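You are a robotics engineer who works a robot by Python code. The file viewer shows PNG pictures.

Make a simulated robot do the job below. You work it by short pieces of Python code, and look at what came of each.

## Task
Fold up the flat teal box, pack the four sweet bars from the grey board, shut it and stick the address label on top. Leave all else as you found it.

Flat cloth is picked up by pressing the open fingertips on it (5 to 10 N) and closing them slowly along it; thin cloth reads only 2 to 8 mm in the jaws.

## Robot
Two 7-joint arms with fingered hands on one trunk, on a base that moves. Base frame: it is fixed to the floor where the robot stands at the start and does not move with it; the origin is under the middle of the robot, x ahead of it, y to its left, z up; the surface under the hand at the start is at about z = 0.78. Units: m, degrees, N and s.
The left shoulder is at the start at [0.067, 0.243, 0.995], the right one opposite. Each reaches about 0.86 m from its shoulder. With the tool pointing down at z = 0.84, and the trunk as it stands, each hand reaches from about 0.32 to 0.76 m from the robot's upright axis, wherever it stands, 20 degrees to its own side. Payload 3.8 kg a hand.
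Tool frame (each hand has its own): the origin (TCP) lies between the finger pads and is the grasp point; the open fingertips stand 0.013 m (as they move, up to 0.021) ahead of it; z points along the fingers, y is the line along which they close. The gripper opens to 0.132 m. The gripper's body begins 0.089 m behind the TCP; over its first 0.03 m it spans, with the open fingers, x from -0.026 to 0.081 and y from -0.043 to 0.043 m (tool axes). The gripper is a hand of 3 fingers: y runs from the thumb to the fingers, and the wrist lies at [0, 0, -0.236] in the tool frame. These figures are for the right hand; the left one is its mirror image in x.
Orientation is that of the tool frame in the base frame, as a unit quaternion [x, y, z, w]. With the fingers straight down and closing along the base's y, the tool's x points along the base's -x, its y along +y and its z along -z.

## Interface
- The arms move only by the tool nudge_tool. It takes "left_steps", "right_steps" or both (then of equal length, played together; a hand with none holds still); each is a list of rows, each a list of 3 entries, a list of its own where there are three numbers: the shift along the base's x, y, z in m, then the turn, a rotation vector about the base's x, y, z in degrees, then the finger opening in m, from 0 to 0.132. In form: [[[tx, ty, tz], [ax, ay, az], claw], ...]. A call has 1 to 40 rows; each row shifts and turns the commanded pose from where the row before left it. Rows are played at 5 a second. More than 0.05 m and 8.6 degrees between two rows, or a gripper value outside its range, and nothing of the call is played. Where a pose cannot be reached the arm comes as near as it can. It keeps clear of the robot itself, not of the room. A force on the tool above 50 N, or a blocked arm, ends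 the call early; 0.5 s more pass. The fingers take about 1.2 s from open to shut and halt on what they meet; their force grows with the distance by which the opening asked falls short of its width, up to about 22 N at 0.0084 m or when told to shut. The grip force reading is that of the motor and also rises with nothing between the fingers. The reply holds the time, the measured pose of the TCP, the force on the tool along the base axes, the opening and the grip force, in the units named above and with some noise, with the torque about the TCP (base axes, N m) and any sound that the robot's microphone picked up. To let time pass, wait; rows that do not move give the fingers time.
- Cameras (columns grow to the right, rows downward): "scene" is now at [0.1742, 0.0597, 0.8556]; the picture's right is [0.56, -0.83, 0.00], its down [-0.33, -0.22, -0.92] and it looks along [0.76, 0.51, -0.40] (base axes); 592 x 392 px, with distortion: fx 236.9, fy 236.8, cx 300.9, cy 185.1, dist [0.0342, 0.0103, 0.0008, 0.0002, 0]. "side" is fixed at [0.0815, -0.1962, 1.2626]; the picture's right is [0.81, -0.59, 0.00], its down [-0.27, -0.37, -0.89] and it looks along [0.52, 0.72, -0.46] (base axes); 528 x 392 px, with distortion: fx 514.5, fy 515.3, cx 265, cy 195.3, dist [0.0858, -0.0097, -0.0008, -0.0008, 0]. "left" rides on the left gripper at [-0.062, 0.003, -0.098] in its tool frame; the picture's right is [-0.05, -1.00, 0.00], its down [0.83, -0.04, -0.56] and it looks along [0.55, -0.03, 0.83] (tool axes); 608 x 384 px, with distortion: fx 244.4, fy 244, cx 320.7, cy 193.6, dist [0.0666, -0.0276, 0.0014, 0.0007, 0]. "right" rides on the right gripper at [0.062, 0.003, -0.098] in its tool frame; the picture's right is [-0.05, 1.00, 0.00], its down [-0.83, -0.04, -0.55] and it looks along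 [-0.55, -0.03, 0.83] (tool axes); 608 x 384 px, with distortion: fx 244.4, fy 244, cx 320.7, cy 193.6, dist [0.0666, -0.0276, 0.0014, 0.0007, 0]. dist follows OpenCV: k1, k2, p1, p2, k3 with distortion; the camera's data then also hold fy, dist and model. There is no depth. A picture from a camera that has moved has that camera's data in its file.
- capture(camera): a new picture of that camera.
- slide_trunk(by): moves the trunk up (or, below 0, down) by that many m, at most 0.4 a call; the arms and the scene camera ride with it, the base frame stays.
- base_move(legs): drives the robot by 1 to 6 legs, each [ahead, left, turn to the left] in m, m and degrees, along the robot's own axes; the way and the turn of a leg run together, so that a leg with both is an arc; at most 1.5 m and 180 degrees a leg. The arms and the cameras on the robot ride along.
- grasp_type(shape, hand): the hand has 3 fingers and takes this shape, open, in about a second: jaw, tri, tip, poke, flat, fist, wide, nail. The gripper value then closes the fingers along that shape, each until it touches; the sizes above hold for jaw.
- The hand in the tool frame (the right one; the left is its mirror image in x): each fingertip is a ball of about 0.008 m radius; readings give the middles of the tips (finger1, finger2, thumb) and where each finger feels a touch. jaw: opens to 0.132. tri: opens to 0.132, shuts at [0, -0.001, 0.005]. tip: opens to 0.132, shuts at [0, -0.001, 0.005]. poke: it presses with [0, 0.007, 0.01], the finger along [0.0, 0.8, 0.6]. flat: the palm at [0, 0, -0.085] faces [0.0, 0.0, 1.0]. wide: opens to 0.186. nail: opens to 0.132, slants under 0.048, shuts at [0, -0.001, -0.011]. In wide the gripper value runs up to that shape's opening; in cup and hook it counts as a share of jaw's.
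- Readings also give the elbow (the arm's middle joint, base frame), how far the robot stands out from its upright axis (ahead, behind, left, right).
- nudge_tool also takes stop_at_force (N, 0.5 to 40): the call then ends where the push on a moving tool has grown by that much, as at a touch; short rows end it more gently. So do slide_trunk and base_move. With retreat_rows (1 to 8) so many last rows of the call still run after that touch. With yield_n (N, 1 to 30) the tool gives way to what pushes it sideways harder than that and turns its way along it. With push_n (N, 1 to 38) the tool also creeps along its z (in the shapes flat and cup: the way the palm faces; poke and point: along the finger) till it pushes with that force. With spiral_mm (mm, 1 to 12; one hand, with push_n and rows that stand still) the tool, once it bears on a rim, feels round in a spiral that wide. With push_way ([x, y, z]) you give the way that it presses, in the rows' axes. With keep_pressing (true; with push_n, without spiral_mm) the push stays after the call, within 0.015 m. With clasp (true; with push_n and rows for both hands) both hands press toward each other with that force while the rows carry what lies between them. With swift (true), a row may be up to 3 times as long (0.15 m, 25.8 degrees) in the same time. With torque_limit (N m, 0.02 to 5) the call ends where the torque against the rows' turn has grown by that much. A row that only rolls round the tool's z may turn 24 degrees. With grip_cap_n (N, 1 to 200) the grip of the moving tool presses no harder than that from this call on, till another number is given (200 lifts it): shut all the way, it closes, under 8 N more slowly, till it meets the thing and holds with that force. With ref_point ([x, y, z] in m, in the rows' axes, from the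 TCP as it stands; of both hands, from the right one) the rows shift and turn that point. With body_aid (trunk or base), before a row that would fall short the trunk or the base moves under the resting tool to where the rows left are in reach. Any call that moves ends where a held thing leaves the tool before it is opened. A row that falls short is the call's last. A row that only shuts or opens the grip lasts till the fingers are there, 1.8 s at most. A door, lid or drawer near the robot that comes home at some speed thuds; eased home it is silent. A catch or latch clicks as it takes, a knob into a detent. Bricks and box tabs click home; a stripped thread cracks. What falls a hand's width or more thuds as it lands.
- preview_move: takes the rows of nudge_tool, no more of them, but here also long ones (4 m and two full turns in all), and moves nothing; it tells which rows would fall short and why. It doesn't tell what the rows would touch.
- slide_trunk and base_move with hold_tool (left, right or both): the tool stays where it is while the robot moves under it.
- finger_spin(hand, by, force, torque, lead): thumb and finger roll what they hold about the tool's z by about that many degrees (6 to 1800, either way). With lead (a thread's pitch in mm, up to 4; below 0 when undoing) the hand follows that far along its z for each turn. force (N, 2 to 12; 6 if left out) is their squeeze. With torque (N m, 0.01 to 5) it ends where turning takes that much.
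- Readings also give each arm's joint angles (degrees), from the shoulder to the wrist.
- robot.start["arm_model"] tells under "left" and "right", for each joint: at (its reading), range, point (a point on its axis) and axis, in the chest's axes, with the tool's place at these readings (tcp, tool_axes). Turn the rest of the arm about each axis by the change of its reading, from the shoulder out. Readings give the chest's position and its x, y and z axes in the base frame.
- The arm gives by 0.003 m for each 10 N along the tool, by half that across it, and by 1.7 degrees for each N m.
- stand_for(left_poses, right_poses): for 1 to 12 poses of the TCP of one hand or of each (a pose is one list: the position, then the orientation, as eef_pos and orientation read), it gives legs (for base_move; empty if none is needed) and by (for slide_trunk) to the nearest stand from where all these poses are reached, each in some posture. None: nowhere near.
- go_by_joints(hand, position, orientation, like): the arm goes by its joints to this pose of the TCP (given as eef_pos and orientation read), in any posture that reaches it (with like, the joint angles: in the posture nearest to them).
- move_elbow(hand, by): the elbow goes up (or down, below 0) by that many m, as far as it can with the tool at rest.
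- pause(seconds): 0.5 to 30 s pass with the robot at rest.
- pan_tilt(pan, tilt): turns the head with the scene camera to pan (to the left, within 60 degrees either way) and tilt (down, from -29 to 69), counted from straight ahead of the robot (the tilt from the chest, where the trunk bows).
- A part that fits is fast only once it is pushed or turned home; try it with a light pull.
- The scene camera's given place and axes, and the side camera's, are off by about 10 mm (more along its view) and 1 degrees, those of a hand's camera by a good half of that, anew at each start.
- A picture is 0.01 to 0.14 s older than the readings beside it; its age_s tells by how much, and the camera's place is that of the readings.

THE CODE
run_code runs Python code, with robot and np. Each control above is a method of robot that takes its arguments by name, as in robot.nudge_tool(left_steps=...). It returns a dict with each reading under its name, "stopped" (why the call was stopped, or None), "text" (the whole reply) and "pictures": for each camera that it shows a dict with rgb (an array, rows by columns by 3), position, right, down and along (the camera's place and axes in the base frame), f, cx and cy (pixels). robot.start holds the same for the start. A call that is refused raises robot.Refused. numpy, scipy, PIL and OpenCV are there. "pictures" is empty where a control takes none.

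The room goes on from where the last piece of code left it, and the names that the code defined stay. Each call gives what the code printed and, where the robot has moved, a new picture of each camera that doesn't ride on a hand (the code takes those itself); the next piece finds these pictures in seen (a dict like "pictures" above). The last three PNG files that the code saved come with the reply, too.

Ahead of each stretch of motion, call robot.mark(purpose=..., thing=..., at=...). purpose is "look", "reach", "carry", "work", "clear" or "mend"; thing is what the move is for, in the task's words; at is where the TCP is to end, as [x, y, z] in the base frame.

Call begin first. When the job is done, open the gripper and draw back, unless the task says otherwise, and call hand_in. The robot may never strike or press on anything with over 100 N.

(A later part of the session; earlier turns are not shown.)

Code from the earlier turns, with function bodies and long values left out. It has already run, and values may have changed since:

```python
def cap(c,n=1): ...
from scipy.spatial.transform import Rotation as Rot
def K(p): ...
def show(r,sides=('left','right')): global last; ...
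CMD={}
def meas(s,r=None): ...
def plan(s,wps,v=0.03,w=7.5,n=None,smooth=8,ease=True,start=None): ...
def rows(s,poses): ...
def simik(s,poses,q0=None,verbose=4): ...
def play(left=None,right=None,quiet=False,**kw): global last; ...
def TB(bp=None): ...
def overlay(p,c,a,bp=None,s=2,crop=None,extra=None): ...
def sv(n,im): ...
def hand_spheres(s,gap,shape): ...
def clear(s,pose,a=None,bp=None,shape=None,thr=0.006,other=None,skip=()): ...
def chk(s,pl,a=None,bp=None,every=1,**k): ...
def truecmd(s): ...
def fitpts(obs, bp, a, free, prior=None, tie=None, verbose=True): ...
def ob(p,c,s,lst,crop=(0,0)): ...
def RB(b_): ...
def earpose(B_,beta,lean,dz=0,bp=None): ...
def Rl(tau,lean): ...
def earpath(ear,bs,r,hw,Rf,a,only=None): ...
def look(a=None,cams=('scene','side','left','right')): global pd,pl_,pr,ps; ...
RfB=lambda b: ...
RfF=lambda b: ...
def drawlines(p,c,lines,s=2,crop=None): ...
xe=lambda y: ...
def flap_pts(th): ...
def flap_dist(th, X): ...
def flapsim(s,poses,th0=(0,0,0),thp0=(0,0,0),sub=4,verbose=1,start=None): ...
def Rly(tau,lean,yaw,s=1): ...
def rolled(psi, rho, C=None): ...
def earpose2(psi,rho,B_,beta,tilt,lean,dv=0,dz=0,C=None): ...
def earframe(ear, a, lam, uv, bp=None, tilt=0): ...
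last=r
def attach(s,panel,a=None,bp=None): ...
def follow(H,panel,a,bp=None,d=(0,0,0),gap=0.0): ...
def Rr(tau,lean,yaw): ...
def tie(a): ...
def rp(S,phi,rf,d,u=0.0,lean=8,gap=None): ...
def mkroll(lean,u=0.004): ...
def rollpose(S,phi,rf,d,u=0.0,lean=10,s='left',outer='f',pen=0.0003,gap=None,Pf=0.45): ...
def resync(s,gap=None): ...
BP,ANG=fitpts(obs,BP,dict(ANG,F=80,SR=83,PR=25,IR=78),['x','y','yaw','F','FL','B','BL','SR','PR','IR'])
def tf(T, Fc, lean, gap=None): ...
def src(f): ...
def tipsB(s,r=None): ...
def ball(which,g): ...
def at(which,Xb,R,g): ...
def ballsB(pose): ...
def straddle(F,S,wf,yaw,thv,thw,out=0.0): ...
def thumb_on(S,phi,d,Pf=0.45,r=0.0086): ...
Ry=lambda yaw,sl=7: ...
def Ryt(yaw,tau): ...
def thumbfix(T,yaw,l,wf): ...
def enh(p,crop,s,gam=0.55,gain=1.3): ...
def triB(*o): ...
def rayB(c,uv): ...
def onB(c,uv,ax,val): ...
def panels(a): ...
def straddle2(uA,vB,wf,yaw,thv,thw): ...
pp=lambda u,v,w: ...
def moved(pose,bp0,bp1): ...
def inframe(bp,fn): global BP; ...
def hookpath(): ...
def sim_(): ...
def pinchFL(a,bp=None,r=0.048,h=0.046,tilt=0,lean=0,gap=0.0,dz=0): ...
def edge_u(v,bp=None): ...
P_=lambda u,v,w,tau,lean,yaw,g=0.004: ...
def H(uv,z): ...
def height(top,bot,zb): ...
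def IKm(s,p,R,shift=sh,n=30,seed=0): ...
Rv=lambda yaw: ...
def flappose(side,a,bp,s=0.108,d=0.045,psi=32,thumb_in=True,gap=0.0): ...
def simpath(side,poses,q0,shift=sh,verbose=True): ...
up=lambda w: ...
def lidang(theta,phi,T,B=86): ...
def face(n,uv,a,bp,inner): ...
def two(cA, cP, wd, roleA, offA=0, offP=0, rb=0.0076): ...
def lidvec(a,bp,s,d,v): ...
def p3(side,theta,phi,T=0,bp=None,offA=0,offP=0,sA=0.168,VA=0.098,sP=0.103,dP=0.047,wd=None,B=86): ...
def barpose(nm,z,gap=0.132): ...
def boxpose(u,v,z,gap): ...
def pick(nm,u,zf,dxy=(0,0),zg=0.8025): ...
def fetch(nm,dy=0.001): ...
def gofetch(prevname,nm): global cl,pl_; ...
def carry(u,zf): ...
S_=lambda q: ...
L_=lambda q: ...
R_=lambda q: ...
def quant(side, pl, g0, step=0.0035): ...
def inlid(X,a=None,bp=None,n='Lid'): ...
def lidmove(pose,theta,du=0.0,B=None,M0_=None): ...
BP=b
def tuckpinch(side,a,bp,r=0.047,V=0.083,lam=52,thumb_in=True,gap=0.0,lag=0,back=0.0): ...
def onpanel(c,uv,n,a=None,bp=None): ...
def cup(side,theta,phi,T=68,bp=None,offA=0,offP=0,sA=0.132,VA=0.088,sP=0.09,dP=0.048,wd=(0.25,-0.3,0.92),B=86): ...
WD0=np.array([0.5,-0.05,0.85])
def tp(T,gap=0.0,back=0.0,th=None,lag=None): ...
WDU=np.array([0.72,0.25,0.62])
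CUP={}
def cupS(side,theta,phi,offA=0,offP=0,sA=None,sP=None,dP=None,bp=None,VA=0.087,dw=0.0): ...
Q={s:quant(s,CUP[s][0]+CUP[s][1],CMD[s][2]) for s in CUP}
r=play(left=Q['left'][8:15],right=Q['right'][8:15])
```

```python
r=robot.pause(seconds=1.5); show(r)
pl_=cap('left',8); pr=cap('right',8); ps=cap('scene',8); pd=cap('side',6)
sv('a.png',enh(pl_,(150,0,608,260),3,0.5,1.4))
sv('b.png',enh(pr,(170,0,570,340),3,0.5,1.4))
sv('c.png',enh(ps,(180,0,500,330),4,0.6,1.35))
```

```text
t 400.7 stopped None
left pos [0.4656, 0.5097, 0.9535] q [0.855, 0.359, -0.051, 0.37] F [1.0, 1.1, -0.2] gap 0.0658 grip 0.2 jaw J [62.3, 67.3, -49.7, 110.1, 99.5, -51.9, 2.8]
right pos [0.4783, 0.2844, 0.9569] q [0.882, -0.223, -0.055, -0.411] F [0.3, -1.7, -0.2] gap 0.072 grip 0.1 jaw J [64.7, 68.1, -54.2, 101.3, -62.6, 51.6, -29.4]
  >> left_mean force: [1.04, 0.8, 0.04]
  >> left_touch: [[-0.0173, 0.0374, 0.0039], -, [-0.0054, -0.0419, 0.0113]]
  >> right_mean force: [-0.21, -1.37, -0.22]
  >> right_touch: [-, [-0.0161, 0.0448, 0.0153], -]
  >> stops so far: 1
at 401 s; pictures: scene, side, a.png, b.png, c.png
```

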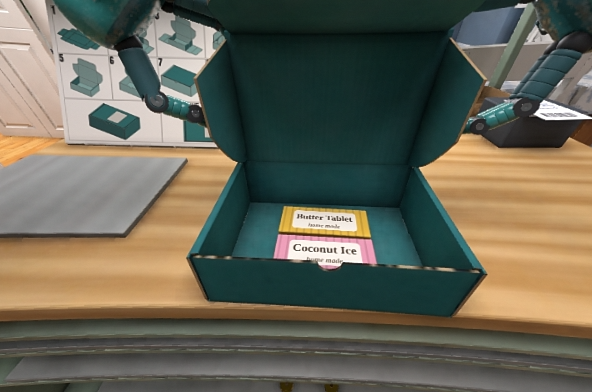

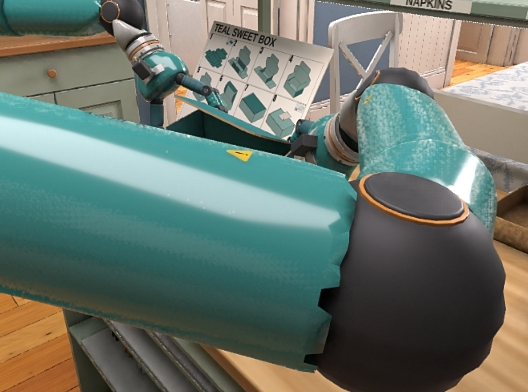

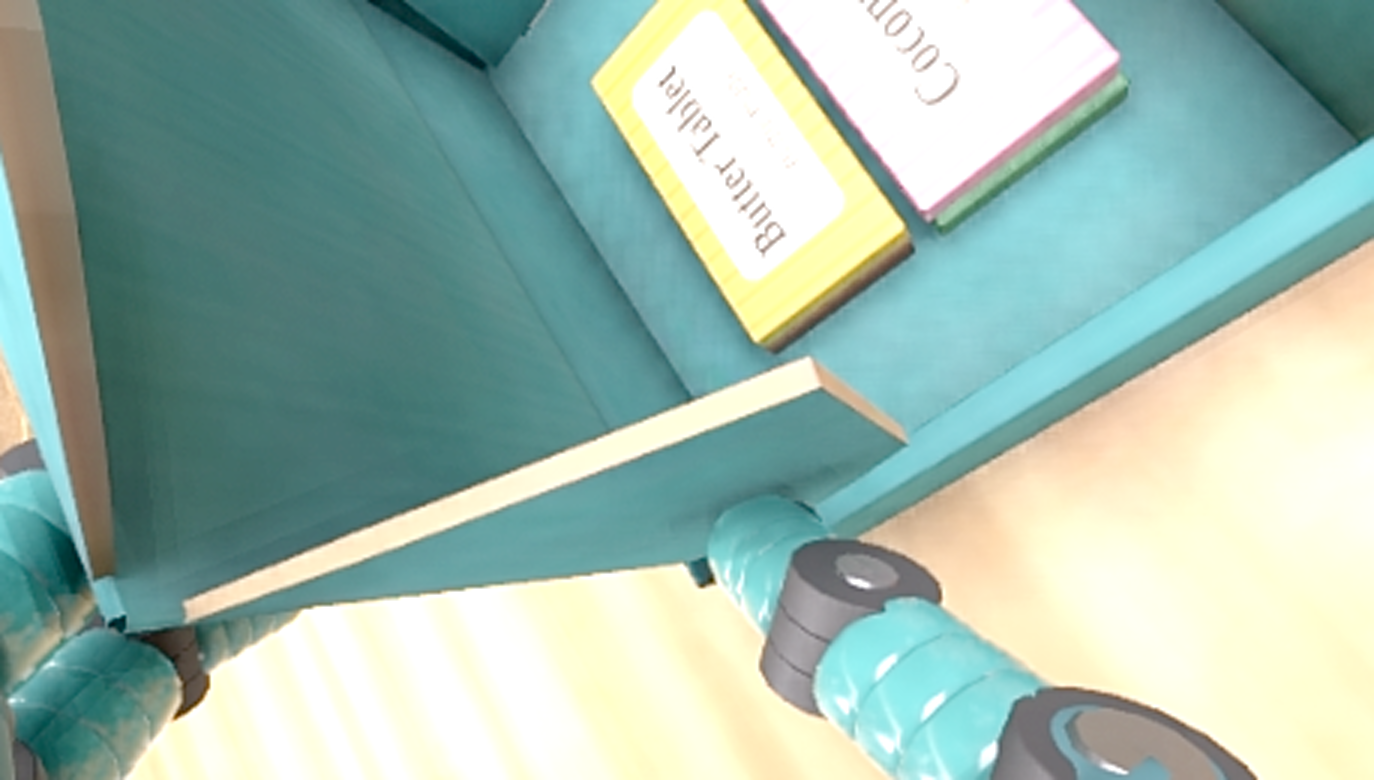

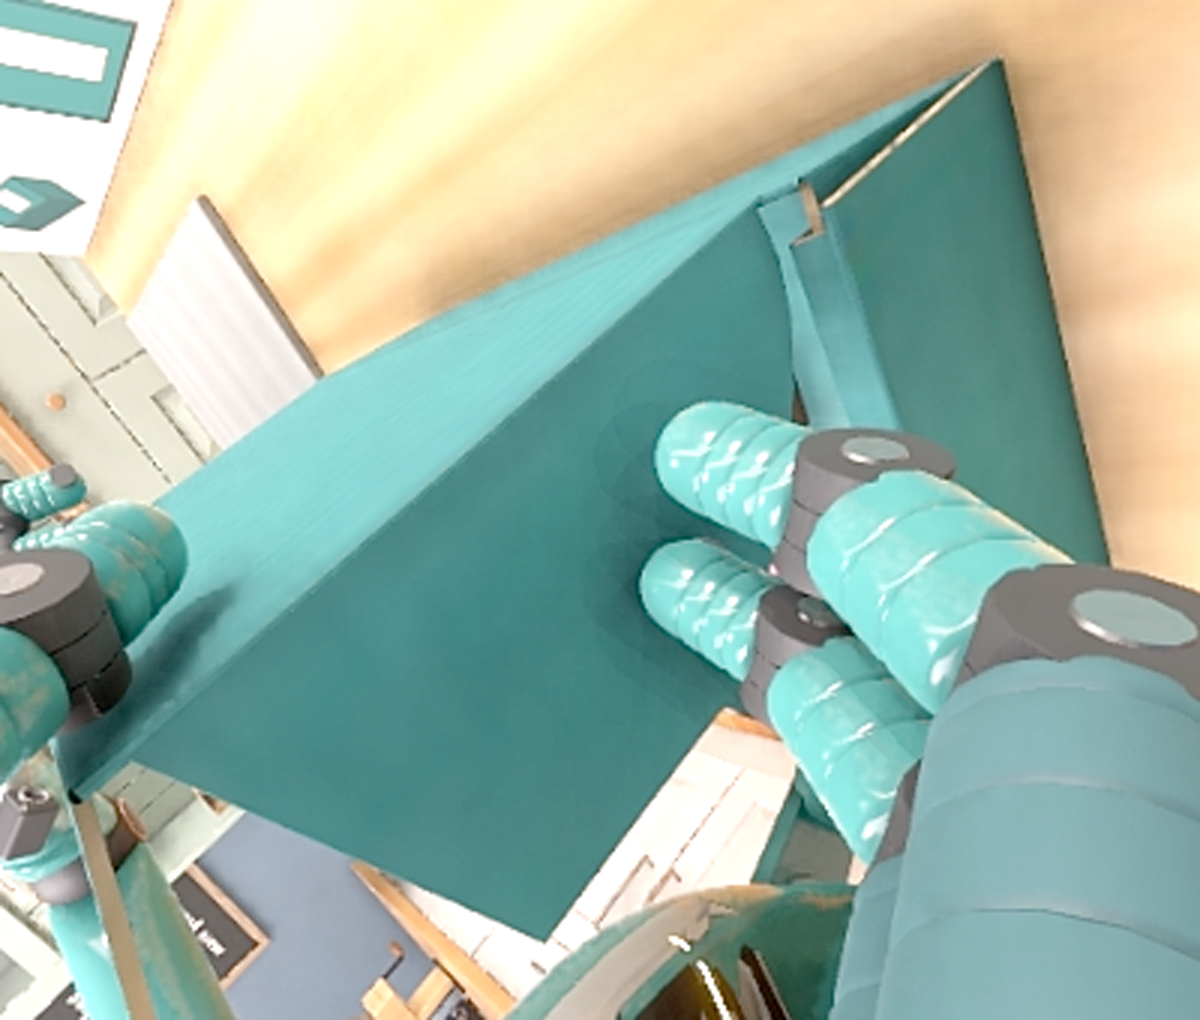

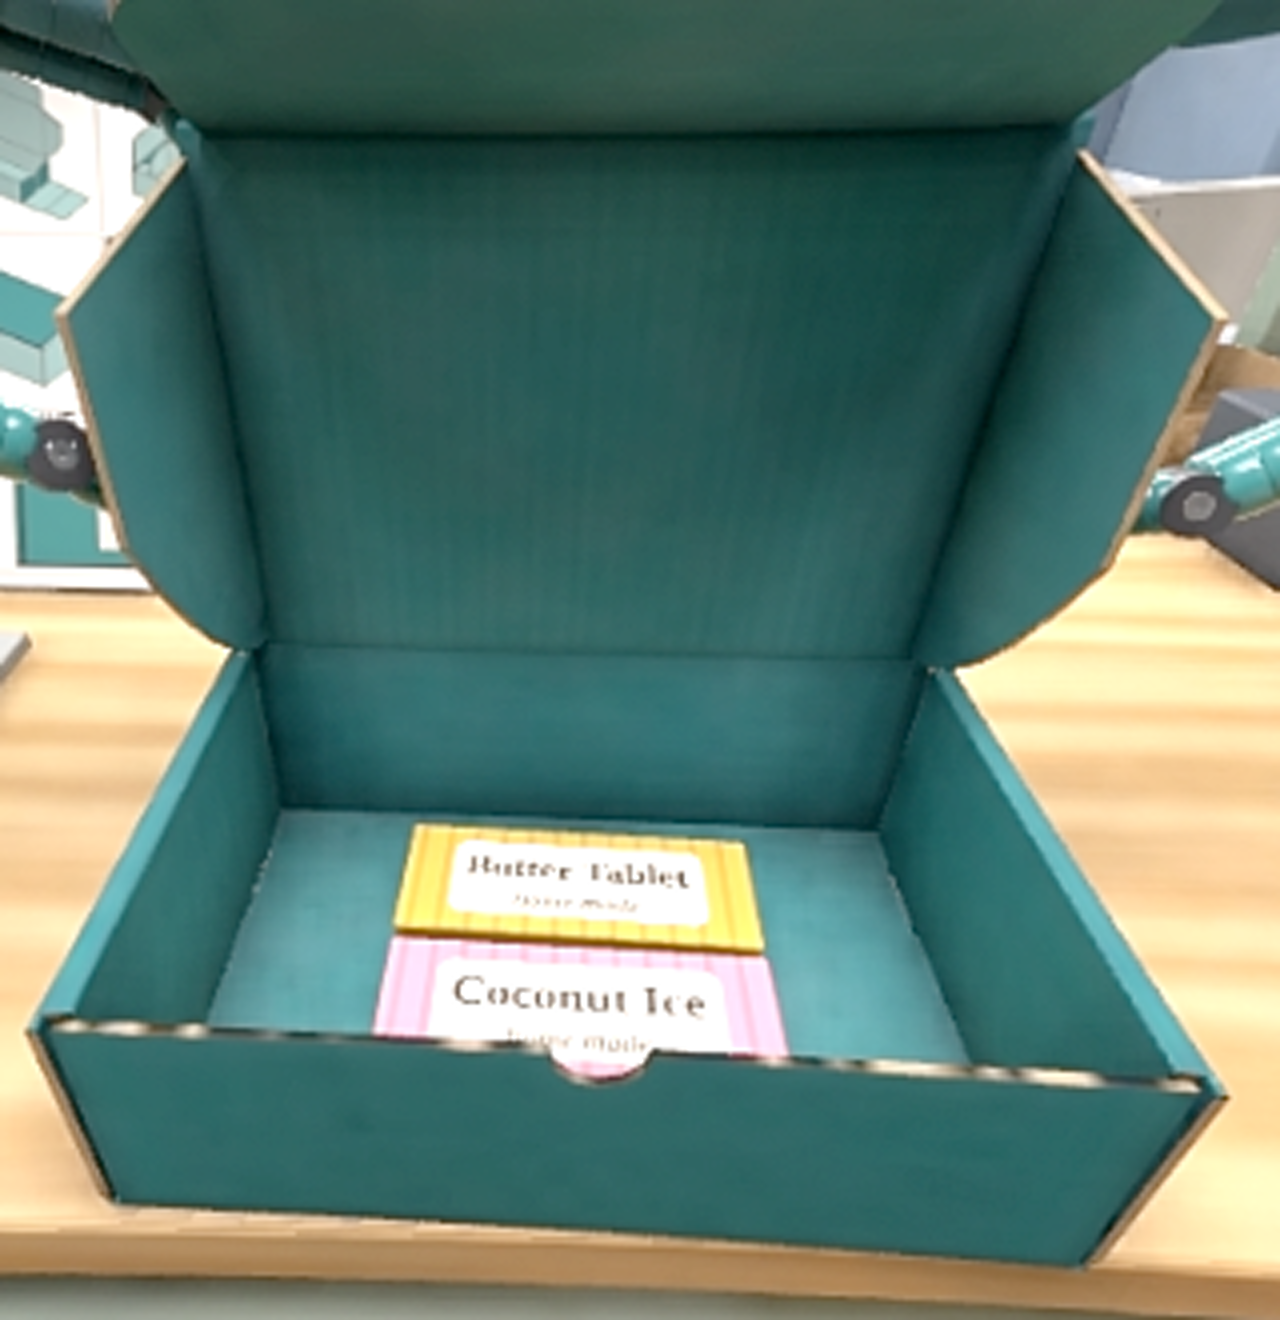

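```python
obsS=ob(ps,'scene',4,[('bot',(-0.0815,0.1245),(110,1200)),('bot',(-0.0815,-0.1245),(1092,1266)),('bot',(0.0785,0.1165),(281,807)),('bot',(0.0785,-0.1165),(879,831)),
  ('Lid',(0.1535,0.113),(262,643)),('Lid',(0.1535,-0.113),(926,662)),('Lid',(0.3071,0.114),(176,127)),('Lid',(0.3071,-0.114),(1092,120)),
  ('DL',(0.2775,0.177),(66,316)),('DR',(0.2775,-0.177),(1217,318)),('DL',(0.2207,0.177),(130,555)),('DR',(0.2207,-0.177),(1107,568))],(180,0))
obsL=ob(pl_,'left',3,[('DL',(0.2775,0.177),(811,358)),('DL',(0.2995,0.113),(185,603)),('Lid',(0.3071,0.114),(116,618)),('bot',(0.0785,-0.1165),(490,68))],(150,0))
obsR=ob(pr,'right',3,[('DR',(0.2775,-0.177),(545,938)),('DR',(0.2995,-0.113),(133,765)),('Lid',(0.3071,-0.114),(78,798)),('Lid',(0.1545,-0.113),(758,208)),('bot',(0.0805,-0.1245),(1000,60))],(170,0))
b,a=fitpts(obsS+obsL+obsR,BP+np.array([-0.025,0,0,0]),{**ANG,'Lid':5,'DL':70,'DR':70},['x','y','yaw','B','Lid','DL','DR'])
BP=b; ANG.update(a); print('theta',180-a['B']-a['Lid'])
for s in ('left','right'):
    p,R=meas(s); print(s,[inlid(p+R@np.array(t)).tolist() for t in last[s+'_fingertips']],'touch',[None if t is None else inlid(p+R@np.array(t)).tolist() for t in last[s+'_touch']],last[s+'_fingertips'],last[s+'_ft_torque'])
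sv('a.png',np.vstack([overlay(pl_,'left',ANG,s=2),overlay(pr,'right',ANG,s=2)])); sv('b.png',overlay(ps,'scene',ANG,s=2)); sv('c.png',overlay(pd,'side',ANG,s=4,crop=(140,60,340,200)))
print([edge_u(v) for v in (0.12,-0.12)])
```

```text
bp [0.3981 0.3949 0.782  0.0094] yaw 0.54 {'F': 90.5, 'B': 83.5, 'Lid': 7.7, 'T': 68.0, 'FR': 88.0, 'FL': 89.0, 'BR': 88.0, 'BL': 89.0, 'DR': 78.6, 'DL': 78.4, 'SR': 90.0, 'SL': 90.0, 'PR': 88.0, 'PL': 88.0, 'IR': 92.0, 'IL': 92.0}
 resid [3.3 2.7 2.  0.2 4.  3.  2.4 2.2 3.8 1.2 4.5 0.3 1.5 1.3 6.1 3.  3.4 3.5 4.2 0.7 1.9]
theta 88.86725591056225
left [[0.1247, -0.0039, 0.0832], [0.113, -0.02, 0.0985], [0.0715, 0.0431, 0.1307]] touch [[0.1242, 0.0034, 0.084], None, [0.0682, 0.0458, 0.1234]] [[-0.0126, 0.0429, 0.0052], [0.0123, 0.0394, 0.0059], [-0.0005, -0.0417, 0.0044]] [0.02, 0.04, -0.04]
right [[0.0646, 0.0148, -0.1361], [0.0715, 0.0363, -0.1268], [0.1309, -0.0162, -0.0835]] touch [None, [0.0658, 0.0389, -0.119], None] [[0.0116, 0.0441, 0.0052], [-0.0127, 0.044, 0.0059], [0.0006, -0.0453, 0.0035]] [-0.03, -0.03, 0.03]
[np.float64(-0.092), np.float64(-0.08099999999999999)]
at 401 s; pictures: a.png, b.png, c.png
```

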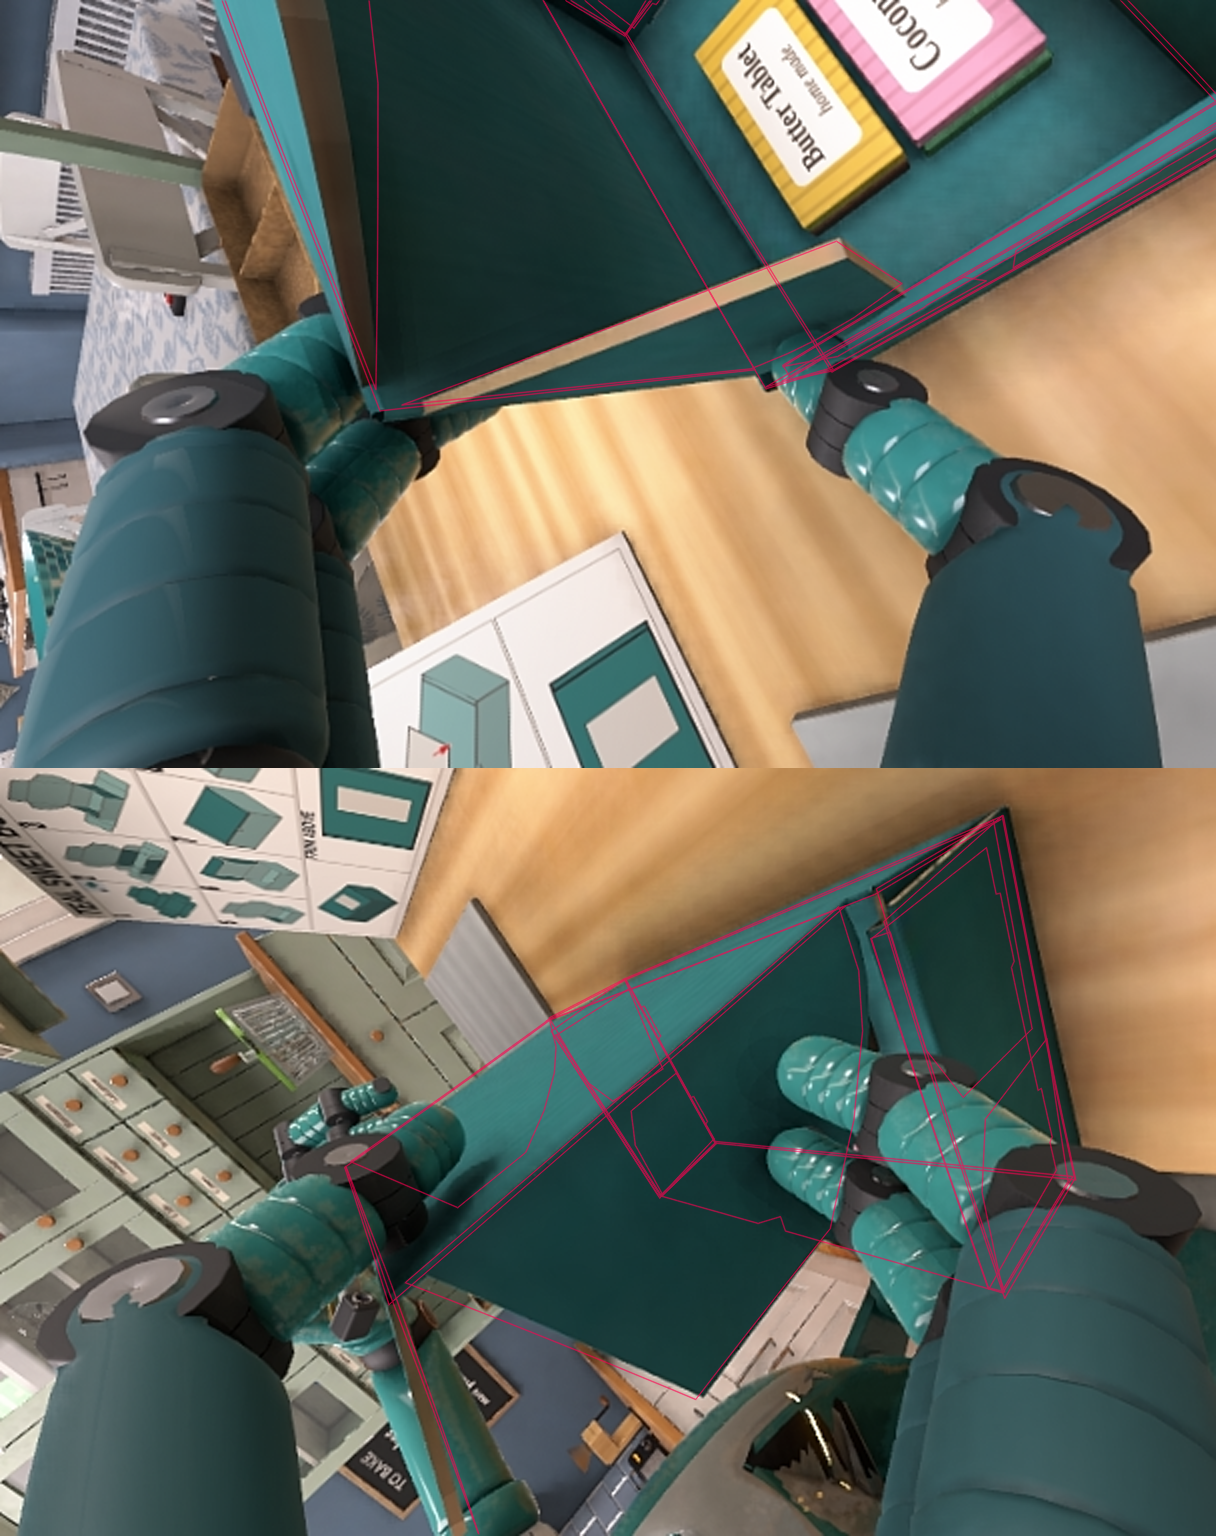

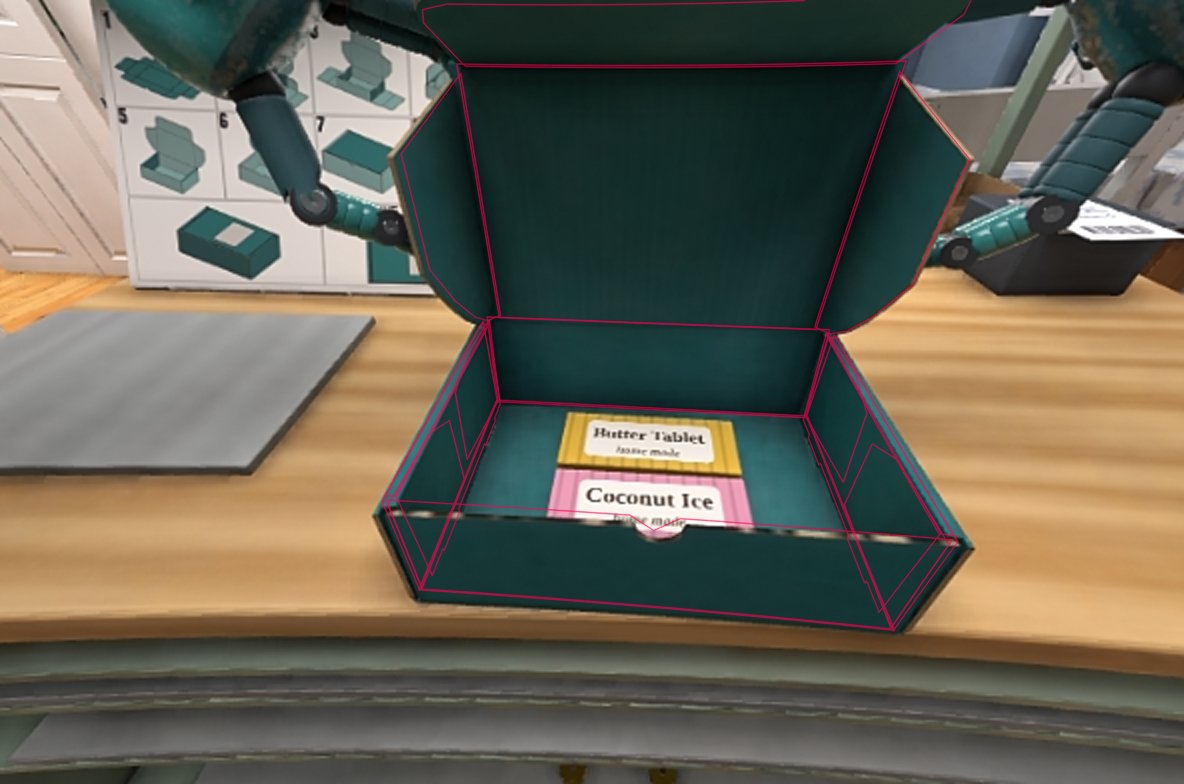

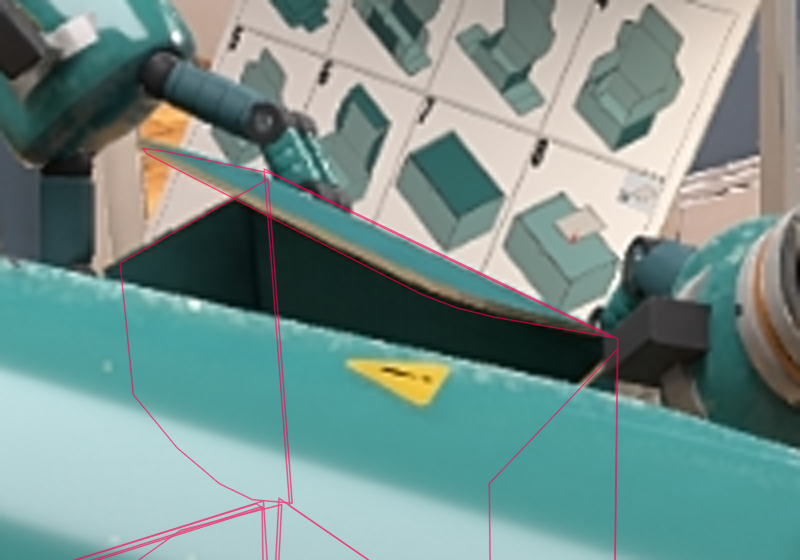

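```python
BP=np.array([0.3968,0.395,0.782,np.radians(1.9)]); ANG.update(B=84,Lid=8,DL=76,DR=77)
print({s:round(CMD[s][2],4) for s in CMD})
WDT=np.array([0.35,0.05,0.93])
def top(side,theta,phi,T,r=0.03,offA=0,A=None,sP=0.085,dP=None,wd=WDT,bp=None,B=84,offP=0,VA=0.088):
    L=side=='left'; sg=1 if L else -1; bp=BP if bp is None else bp; a=lidang(theta,phi,T,B)
    if A is None: cA=face('T',(0.3071+r,sg*VA),a,bp,False)
    else:
        M=TB(bp)@panels(a)[0]['Lid']; cA=(M[:3,:3]@np.array([0.1535+A[0],sg*A[2],A[1]])+M[:3,3],np.zeros(3))
    cP=face('DL' if L else 'DR',(0.1535+sP,sg*(0.112+(dP or (0.049 if L else 0.042)))),a,bp,False)
    return two(cA,cP,lidvec(a,bp,wd[0],wd[1],sg*wd[2]),'f' if L else 'th',offA,offP)
CL={}
for side in ('left','right'):
    L=side=='left'
    ws=[top(side,89,82,68,A=(0.14,-0.028,0.093),sP=0.075,wd=(0.6,-0.05,0.8),dP=0.047 if L else 0.036),
        top(side,90,88,68,A=(0.168,-0.022,0.093),sP=0.080,wd=(0.47,0.0,0.88)),
        top(side,91,91,68,A=(0.183,0.0,0.09),sP=0.085),
        top(side,91,91,68,r=0.028 if L else 0.034,offA=0.006)]
    pl=plan(side,ws,v=0.012,w=5,ease=False,smooth=3,n=8); CL[side]=pl
    print(side,len(pl))
    for i,po in enumerate(pl):
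        a=lidang(88+4*min(1,i/4),min(92,77+4*i),68,84)
        print('  ',round(po[2],4),clear(side,po,a,BP,thr=0.005),[inlid(po[0]+po[1]@ball(k,po[2]),a).round(3).tolist() for k in ('f1','f2','th')])
    simik(side,pl,verbose=4)
```

```text
{'left': np.float64(0.0732), 'right': np.float64(0.0716)}
left 10
   0.0769 ['Lid:f1mid0 2', 'T:f1mid0 2', 'DL:thtip0 -1'] [[0.122, -0.032, 0.094], [0.132, -0.015, 0.082], [0.072, 0.039, 0.13]]
   0.0805 ['Lid:f1mid0 2', 'T:f1mid0 2', 'DL:thtip0 0'] [[0.127, -0.032, 0.095], [0.138, -0.015, 0.084], [0.073, 0.042, 0.129]]
   0.0842 ['Lid:f1mid0 3', 'T:f1mid0 3', 'DL:thtip0 2'] [[0.131, -0.032, 0.097], [0.144, -0.016, 0.087], [0.073, 0.045, 0.128]]
   0.0887 ['Lid:f1tip 3', 'T:f1tip 3', 'DL:thtip0 3'] [[0.139, -0.031, 0.097], [0.152, -0.014, 0.088], [0.074, 0.047, 0.127]]
   0.0945 ['Lid:f1tip0 4', 'T:f1tip0 4', 'DL:thtip0 4'] [[0.152, -0.027, 0.096], [0.164, -0.009, 0.089], [0.076, 0.05, 0.125]]
   0.0992 ['DL:thtip0 2'] [[0.164, -0.024, 0.096], [0.175, -0.005, 0.089], [0.079, 0.05, 0.122]]
   0.098 ['DL:thtip0 1'] [[0.171, -0.017, 0.094], [0.181, 0.004, 0.088], [0.081, 0.05, 0.121]]
   0.0968 ['DL:thtip0 -0'] [[0.178, -0.009, 0.092], [0.186, 0.012, 0.088], [0.084, 0.05, 0.12]]
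   0.0921 ['DL:thtip0 -1'] [[0.178, 0.001, 0.091], [0.185, 0.023, 0.087], [0.084, 0.05, 0.12]]
   0.0868 ['T:f1tip0 4', 'DL:thtip0 -1'] [[0.176, 0.011, 0.09], [0.181, 0.033, 0.086], [0.084, 0.05, 0.12]]
l 0 [0.467 0.51  0.957] [ 59.  67. -47. 108. 106. -51.  -3.] 0.0 0.0 elb [0.22 0.89 1.11] wr [0.43 0.68 1.12]
l 4 [0.467 0.51  0.975] [ 48.  62. -36. 101. 123. -52. -23.] 0.0 0.0 elb [0.2  0.89 1.06] wr [0.44 0.72 1.08]
l 8 [0.453 0.506 0.99 ] [ 42.  58. -27. 103. 124. -55. -41.] 0.0 0.0 elb [0.18 0.89 1.03] wr [0.43 0.73 1.07]
l 9 [0.448 0.505 0.989] [ 41.  58. -26. 104. 122. -56. -45.] 0.0 0.0 elb [0.18 0.89 1.03] wr [0.43 0.73 1.07]
right 10
   0.0743 ['DR:f2tip0 -2'] [[0.066, 0.018, -0.138], [0.075, 0.037, -0.129], [0.133, -0.021, -0.088]]
   0.0769 ['DR:f2tip0 -0'] [[0.067, 0.021, -0.136], [0.077, 0.04, -0.128], [0.136, -0.023, -0.09]]
   0.0796 ['DR:f2tip0 1'] [[0.068, 0.024, -0.135], [0.08, 0.043, -0.127], [0.14, -0.025, -0.093]]
   0.0868 ['DR:f2tip0 3'] [[0.07, 0.029, -0.132], [0.082, 0.048, -0.125], [0.152, -0.022, -0.093]]
   0.0951 ['DR:f2tip0 3'] [[0.073, 0.033, -0.129], [0.084, 0.053, -0.123], [0.167, -0.016, -0.093]]
   0.0955 ['DR:f2tip0 2'] [[0.076, 0.033, -0.127], [0.085, 0.053, -0.121], [0.174, -0.009, -0.092]]
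   0.0947 ['DR:f2tip0 1'] [[0.079, 0.032, -0.124], [0.087, 0.054, -0.12], [0.181, -0.0, -0.091]]
   0.0923 ['DR:f2tip0 0'] [[0.081, 0.031, -0.123], [0.087, 0.054, -0.12], [0.182, 0.009, -0.09]]
   0.0887 ['DR:f2tip0 0'] [[0.082, 0.031, -0.123], [0.086, 0.054, -0.12], [0.181, 0.019, -0.089]]
   0.0851 ['T:thtip0 3', 'DR:f2tip0 0'] [[0.083, 0.031, -0.122], [0.086, 0.054, -0.12], [0.18, 0.028, -0.088]]
r 0 [0.479 0.284 0.959] [ 64.  67. -53.  98. -58.  53. -31.] 0.0 0.0 elb [ 0.23 -0.08  1.12] wr [0.47 0.1  1.11]
r 4 [0.477 0.284 0.98 ] [ 55.  65. -44.  94. -43.  55. -41.] 0.0 0.0 elb [ 0.21 -0.09  1.09] wr [0.47 0.07 1.07]
r 8 [0.46  0.288 0.99 ] [ 49.  63. -38.  97. -44.  56. -59.] 0.0 0.0 elb [ 0.2  -0.09  1.07] wr [0.46 0.07 1.07]
r 9 [0.455 0.288 0.99 ] [ 48.  63. -37.  98. -45.  56. -63.] 0.0 0.0 elb [ 0.2  -0.09  1.06] wr [0.45 0.07 1.07]
at 401 s; pictures: none, as the robot has not moved
```

```python
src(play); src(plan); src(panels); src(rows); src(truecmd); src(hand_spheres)
for s in ('left','right'):
    for p in CL[s]: print(s, p[0].round(4), Rot.from_matrix(p[1]).as_quat().round(3), round(p[2],4))
look()
print(last['text'])
```

```text
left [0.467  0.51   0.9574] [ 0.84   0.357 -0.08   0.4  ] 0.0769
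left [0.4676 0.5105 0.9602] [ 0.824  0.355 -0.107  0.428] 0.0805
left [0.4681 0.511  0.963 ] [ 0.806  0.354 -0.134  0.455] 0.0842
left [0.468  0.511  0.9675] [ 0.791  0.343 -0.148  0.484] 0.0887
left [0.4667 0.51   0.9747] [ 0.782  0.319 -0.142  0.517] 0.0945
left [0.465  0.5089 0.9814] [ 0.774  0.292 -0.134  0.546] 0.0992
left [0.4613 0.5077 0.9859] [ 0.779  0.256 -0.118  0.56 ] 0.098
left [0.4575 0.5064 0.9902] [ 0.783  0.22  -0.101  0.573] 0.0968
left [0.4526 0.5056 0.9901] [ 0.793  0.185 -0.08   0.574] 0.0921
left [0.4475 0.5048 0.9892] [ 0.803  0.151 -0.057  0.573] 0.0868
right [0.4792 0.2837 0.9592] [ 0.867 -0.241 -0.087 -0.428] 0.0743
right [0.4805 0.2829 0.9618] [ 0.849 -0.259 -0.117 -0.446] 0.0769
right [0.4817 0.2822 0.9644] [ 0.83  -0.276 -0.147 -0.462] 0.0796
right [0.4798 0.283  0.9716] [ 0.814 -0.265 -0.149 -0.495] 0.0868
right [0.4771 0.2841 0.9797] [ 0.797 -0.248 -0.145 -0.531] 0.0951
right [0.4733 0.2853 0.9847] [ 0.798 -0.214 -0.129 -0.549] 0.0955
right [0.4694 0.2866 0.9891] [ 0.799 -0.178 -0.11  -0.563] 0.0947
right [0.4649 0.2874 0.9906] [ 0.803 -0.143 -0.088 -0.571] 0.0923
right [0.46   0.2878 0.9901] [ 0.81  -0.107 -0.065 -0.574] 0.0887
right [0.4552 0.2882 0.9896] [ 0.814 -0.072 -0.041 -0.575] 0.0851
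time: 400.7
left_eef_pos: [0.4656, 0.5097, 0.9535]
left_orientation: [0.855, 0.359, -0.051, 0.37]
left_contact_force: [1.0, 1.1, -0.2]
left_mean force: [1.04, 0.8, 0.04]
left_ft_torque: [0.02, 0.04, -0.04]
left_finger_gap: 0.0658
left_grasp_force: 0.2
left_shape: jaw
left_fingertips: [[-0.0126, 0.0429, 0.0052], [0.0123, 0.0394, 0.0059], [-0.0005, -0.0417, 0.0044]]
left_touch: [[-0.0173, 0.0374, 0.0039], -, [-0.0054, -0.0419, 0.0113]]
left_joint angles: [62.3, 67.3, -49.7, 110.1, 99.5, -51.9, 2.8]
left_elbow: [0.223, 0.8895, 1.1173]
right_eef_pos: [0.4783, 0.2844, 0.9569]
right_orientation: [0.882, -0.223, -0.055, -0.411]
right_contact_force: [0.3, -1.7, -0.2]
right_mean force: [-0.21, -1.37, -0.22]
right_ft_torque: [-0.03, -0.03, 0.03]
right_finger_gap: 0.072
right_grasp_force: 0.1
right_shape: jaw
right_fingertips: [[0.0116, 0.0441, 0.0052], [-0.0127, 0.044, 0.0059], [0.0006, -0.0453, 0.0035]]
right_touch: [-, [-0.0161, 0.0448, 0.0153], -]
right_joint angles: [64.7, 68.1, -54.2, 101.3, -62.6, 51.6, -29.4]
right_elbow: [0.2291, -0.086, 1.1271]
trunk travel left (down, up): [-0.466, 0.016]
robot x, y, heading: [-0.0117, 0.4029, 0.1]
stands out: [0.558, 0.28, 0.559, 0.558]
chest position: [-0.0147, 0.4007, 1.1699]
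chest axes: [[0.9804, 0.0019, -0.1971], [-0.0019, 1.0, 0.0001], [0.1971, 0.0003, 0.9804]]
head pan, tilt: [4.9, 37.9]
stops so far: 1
at 401 s; pictures: a.png, c.png, b.png
```

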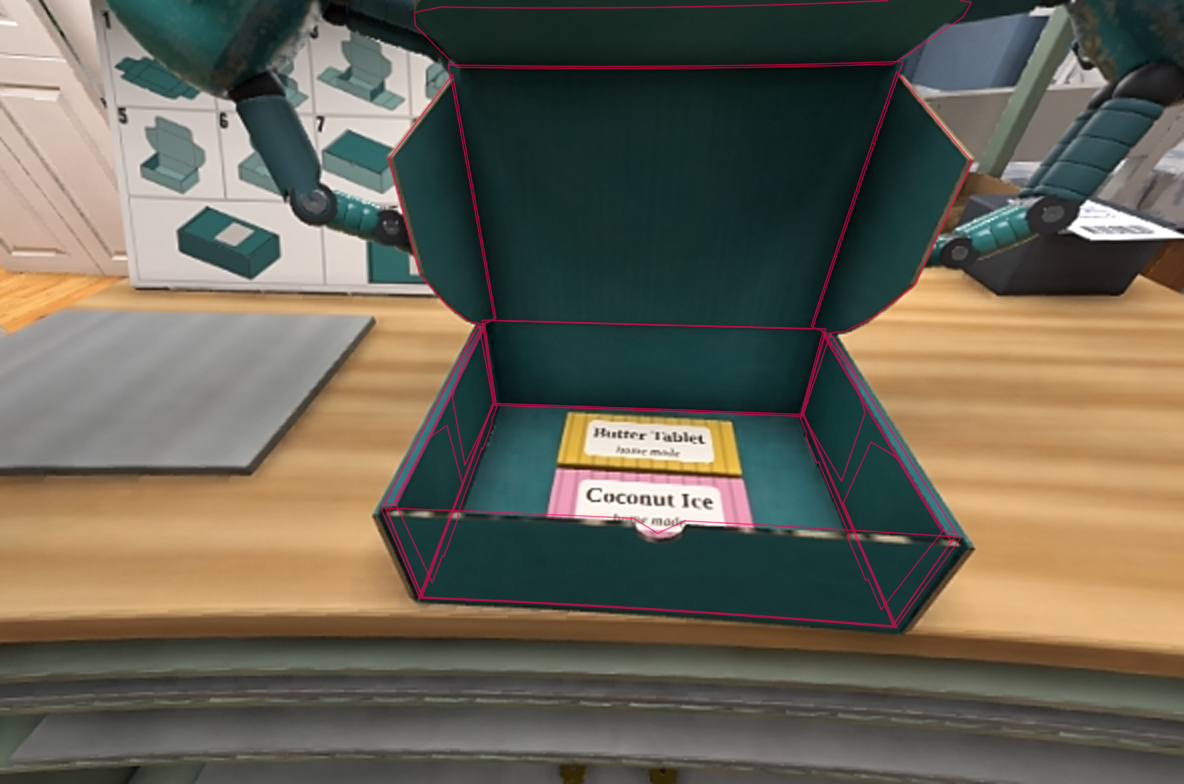

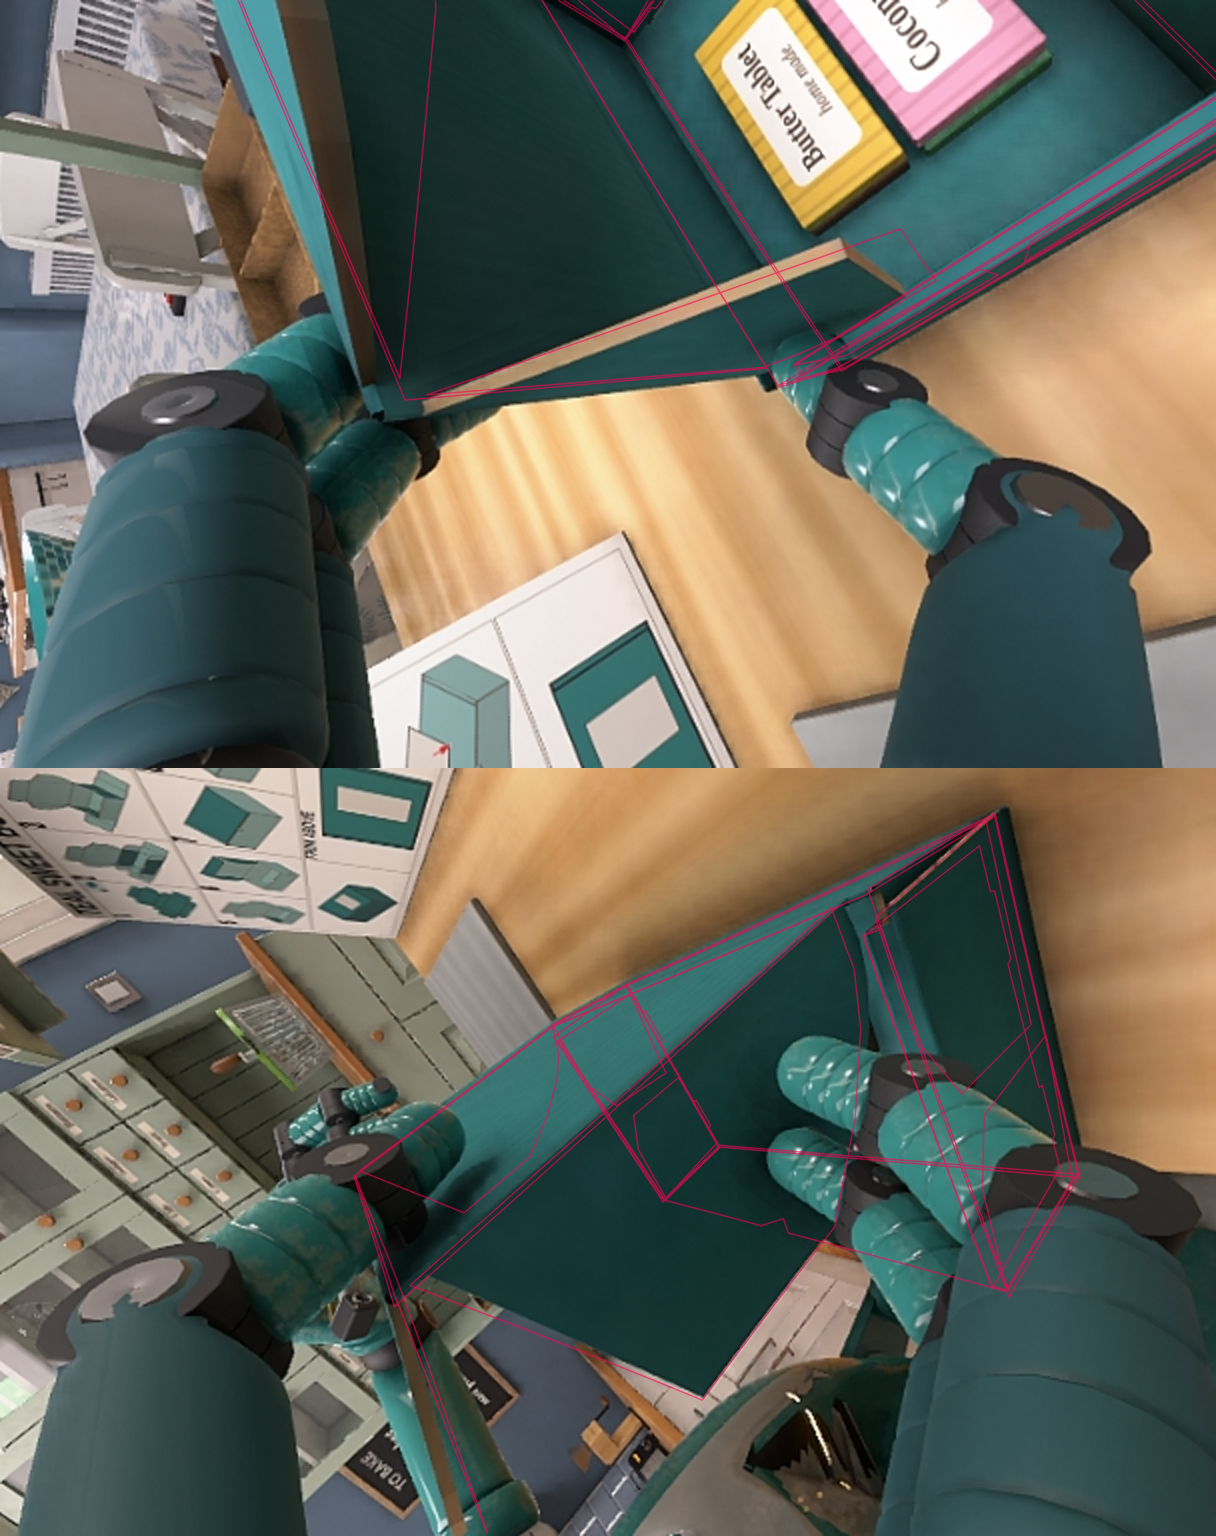

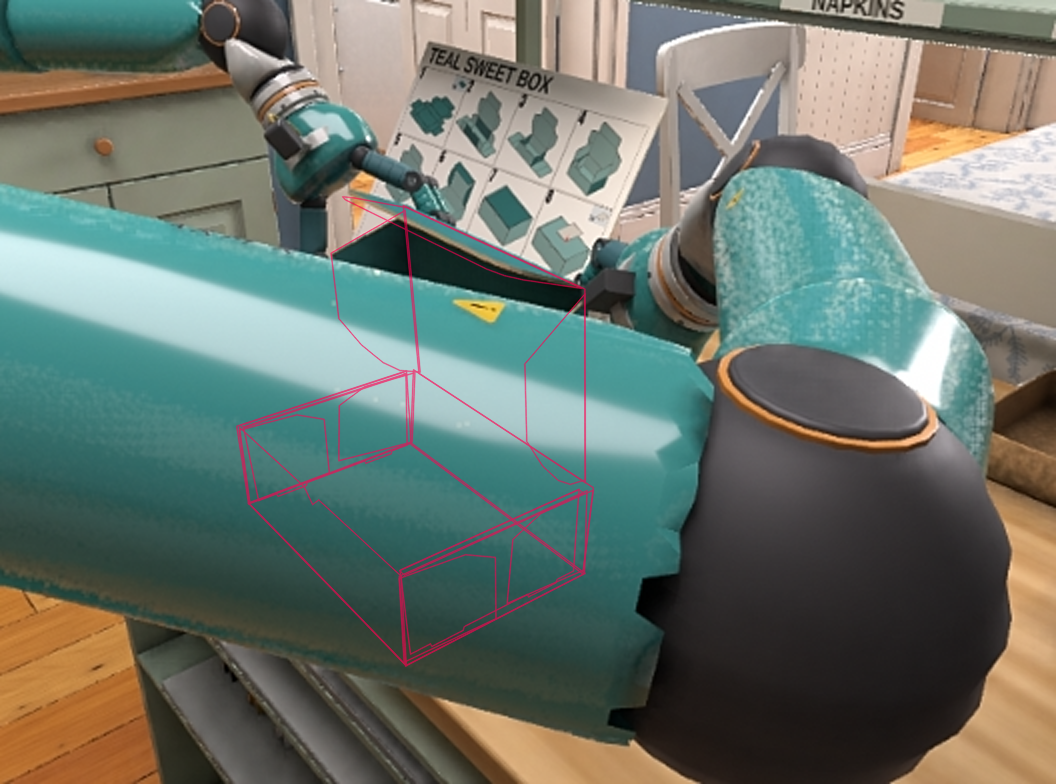

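```python
L=quant('left',CL['left'],CMD['left'][2]); R_=quant('right',CL['right'],CMD['right'][2])
robot.mark(purpose='work',thing='dust flaps of the teal box',at=[float(v) for v in R_[-1][0]])
r=play(L,R_)
look({**ANG,'DL':91,'DR':91})
for s in ('left','right'):
    p,R=meas(s)[:2]
    print(s,[inlid(p+R@np.array(t)) for t in last[s+'_fingertips']])
```

```text
t 403.2 stopped None
left pos [0.4471, 0.5038, 0.988] q [0.805, 0.149, -0.059, 0.571] F [-0.2, 2.1, -0.3] gap 0.0782 grip 7.3 jaw J [42.2, 59.8, -28.7, 103.9, 124.4, -53.8, -46.3]
right pos [0.4547, 0.2865, 0.9887] q [0.815, -0.069, -0.041, -0.574] F [-0.3, -1.6, -1.8] gap 0.088 grip 11.2 jaw J [47.8, 63.1, -36.1, 98.1, -45.3, 56.3, -63.3]
  >> left_touch: [[-0.013, 0.0383, 0.0083], -, [-0.0023, -0.0419, 0.0135]]
  >> right_touch: [[0.007, 0.0518, 0.014], [-0.0163, 0.0565, 0.013], -]
  >> left joints allow a turn about the tool's z of: [130.0, -240.0]
  >> right joints allow a turn about the tool's z of: [300.0, -120.0]
  >> stops so far: 1
left [array([0.1761, 0.0231, 0.0856]), array([0.1659, 0.0024, 0.0892]), array([0.0941, 0.04  , 0.1147])]
right [array([ 0.0855,  0.0249, -0.1227]), array([ 0.0856,  0.0503, -0.1221]), array([ 0.1815,  0.016 , -0.0896])]
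at 404 s; pictures: scene, side, a.png, c.png, b.png
```

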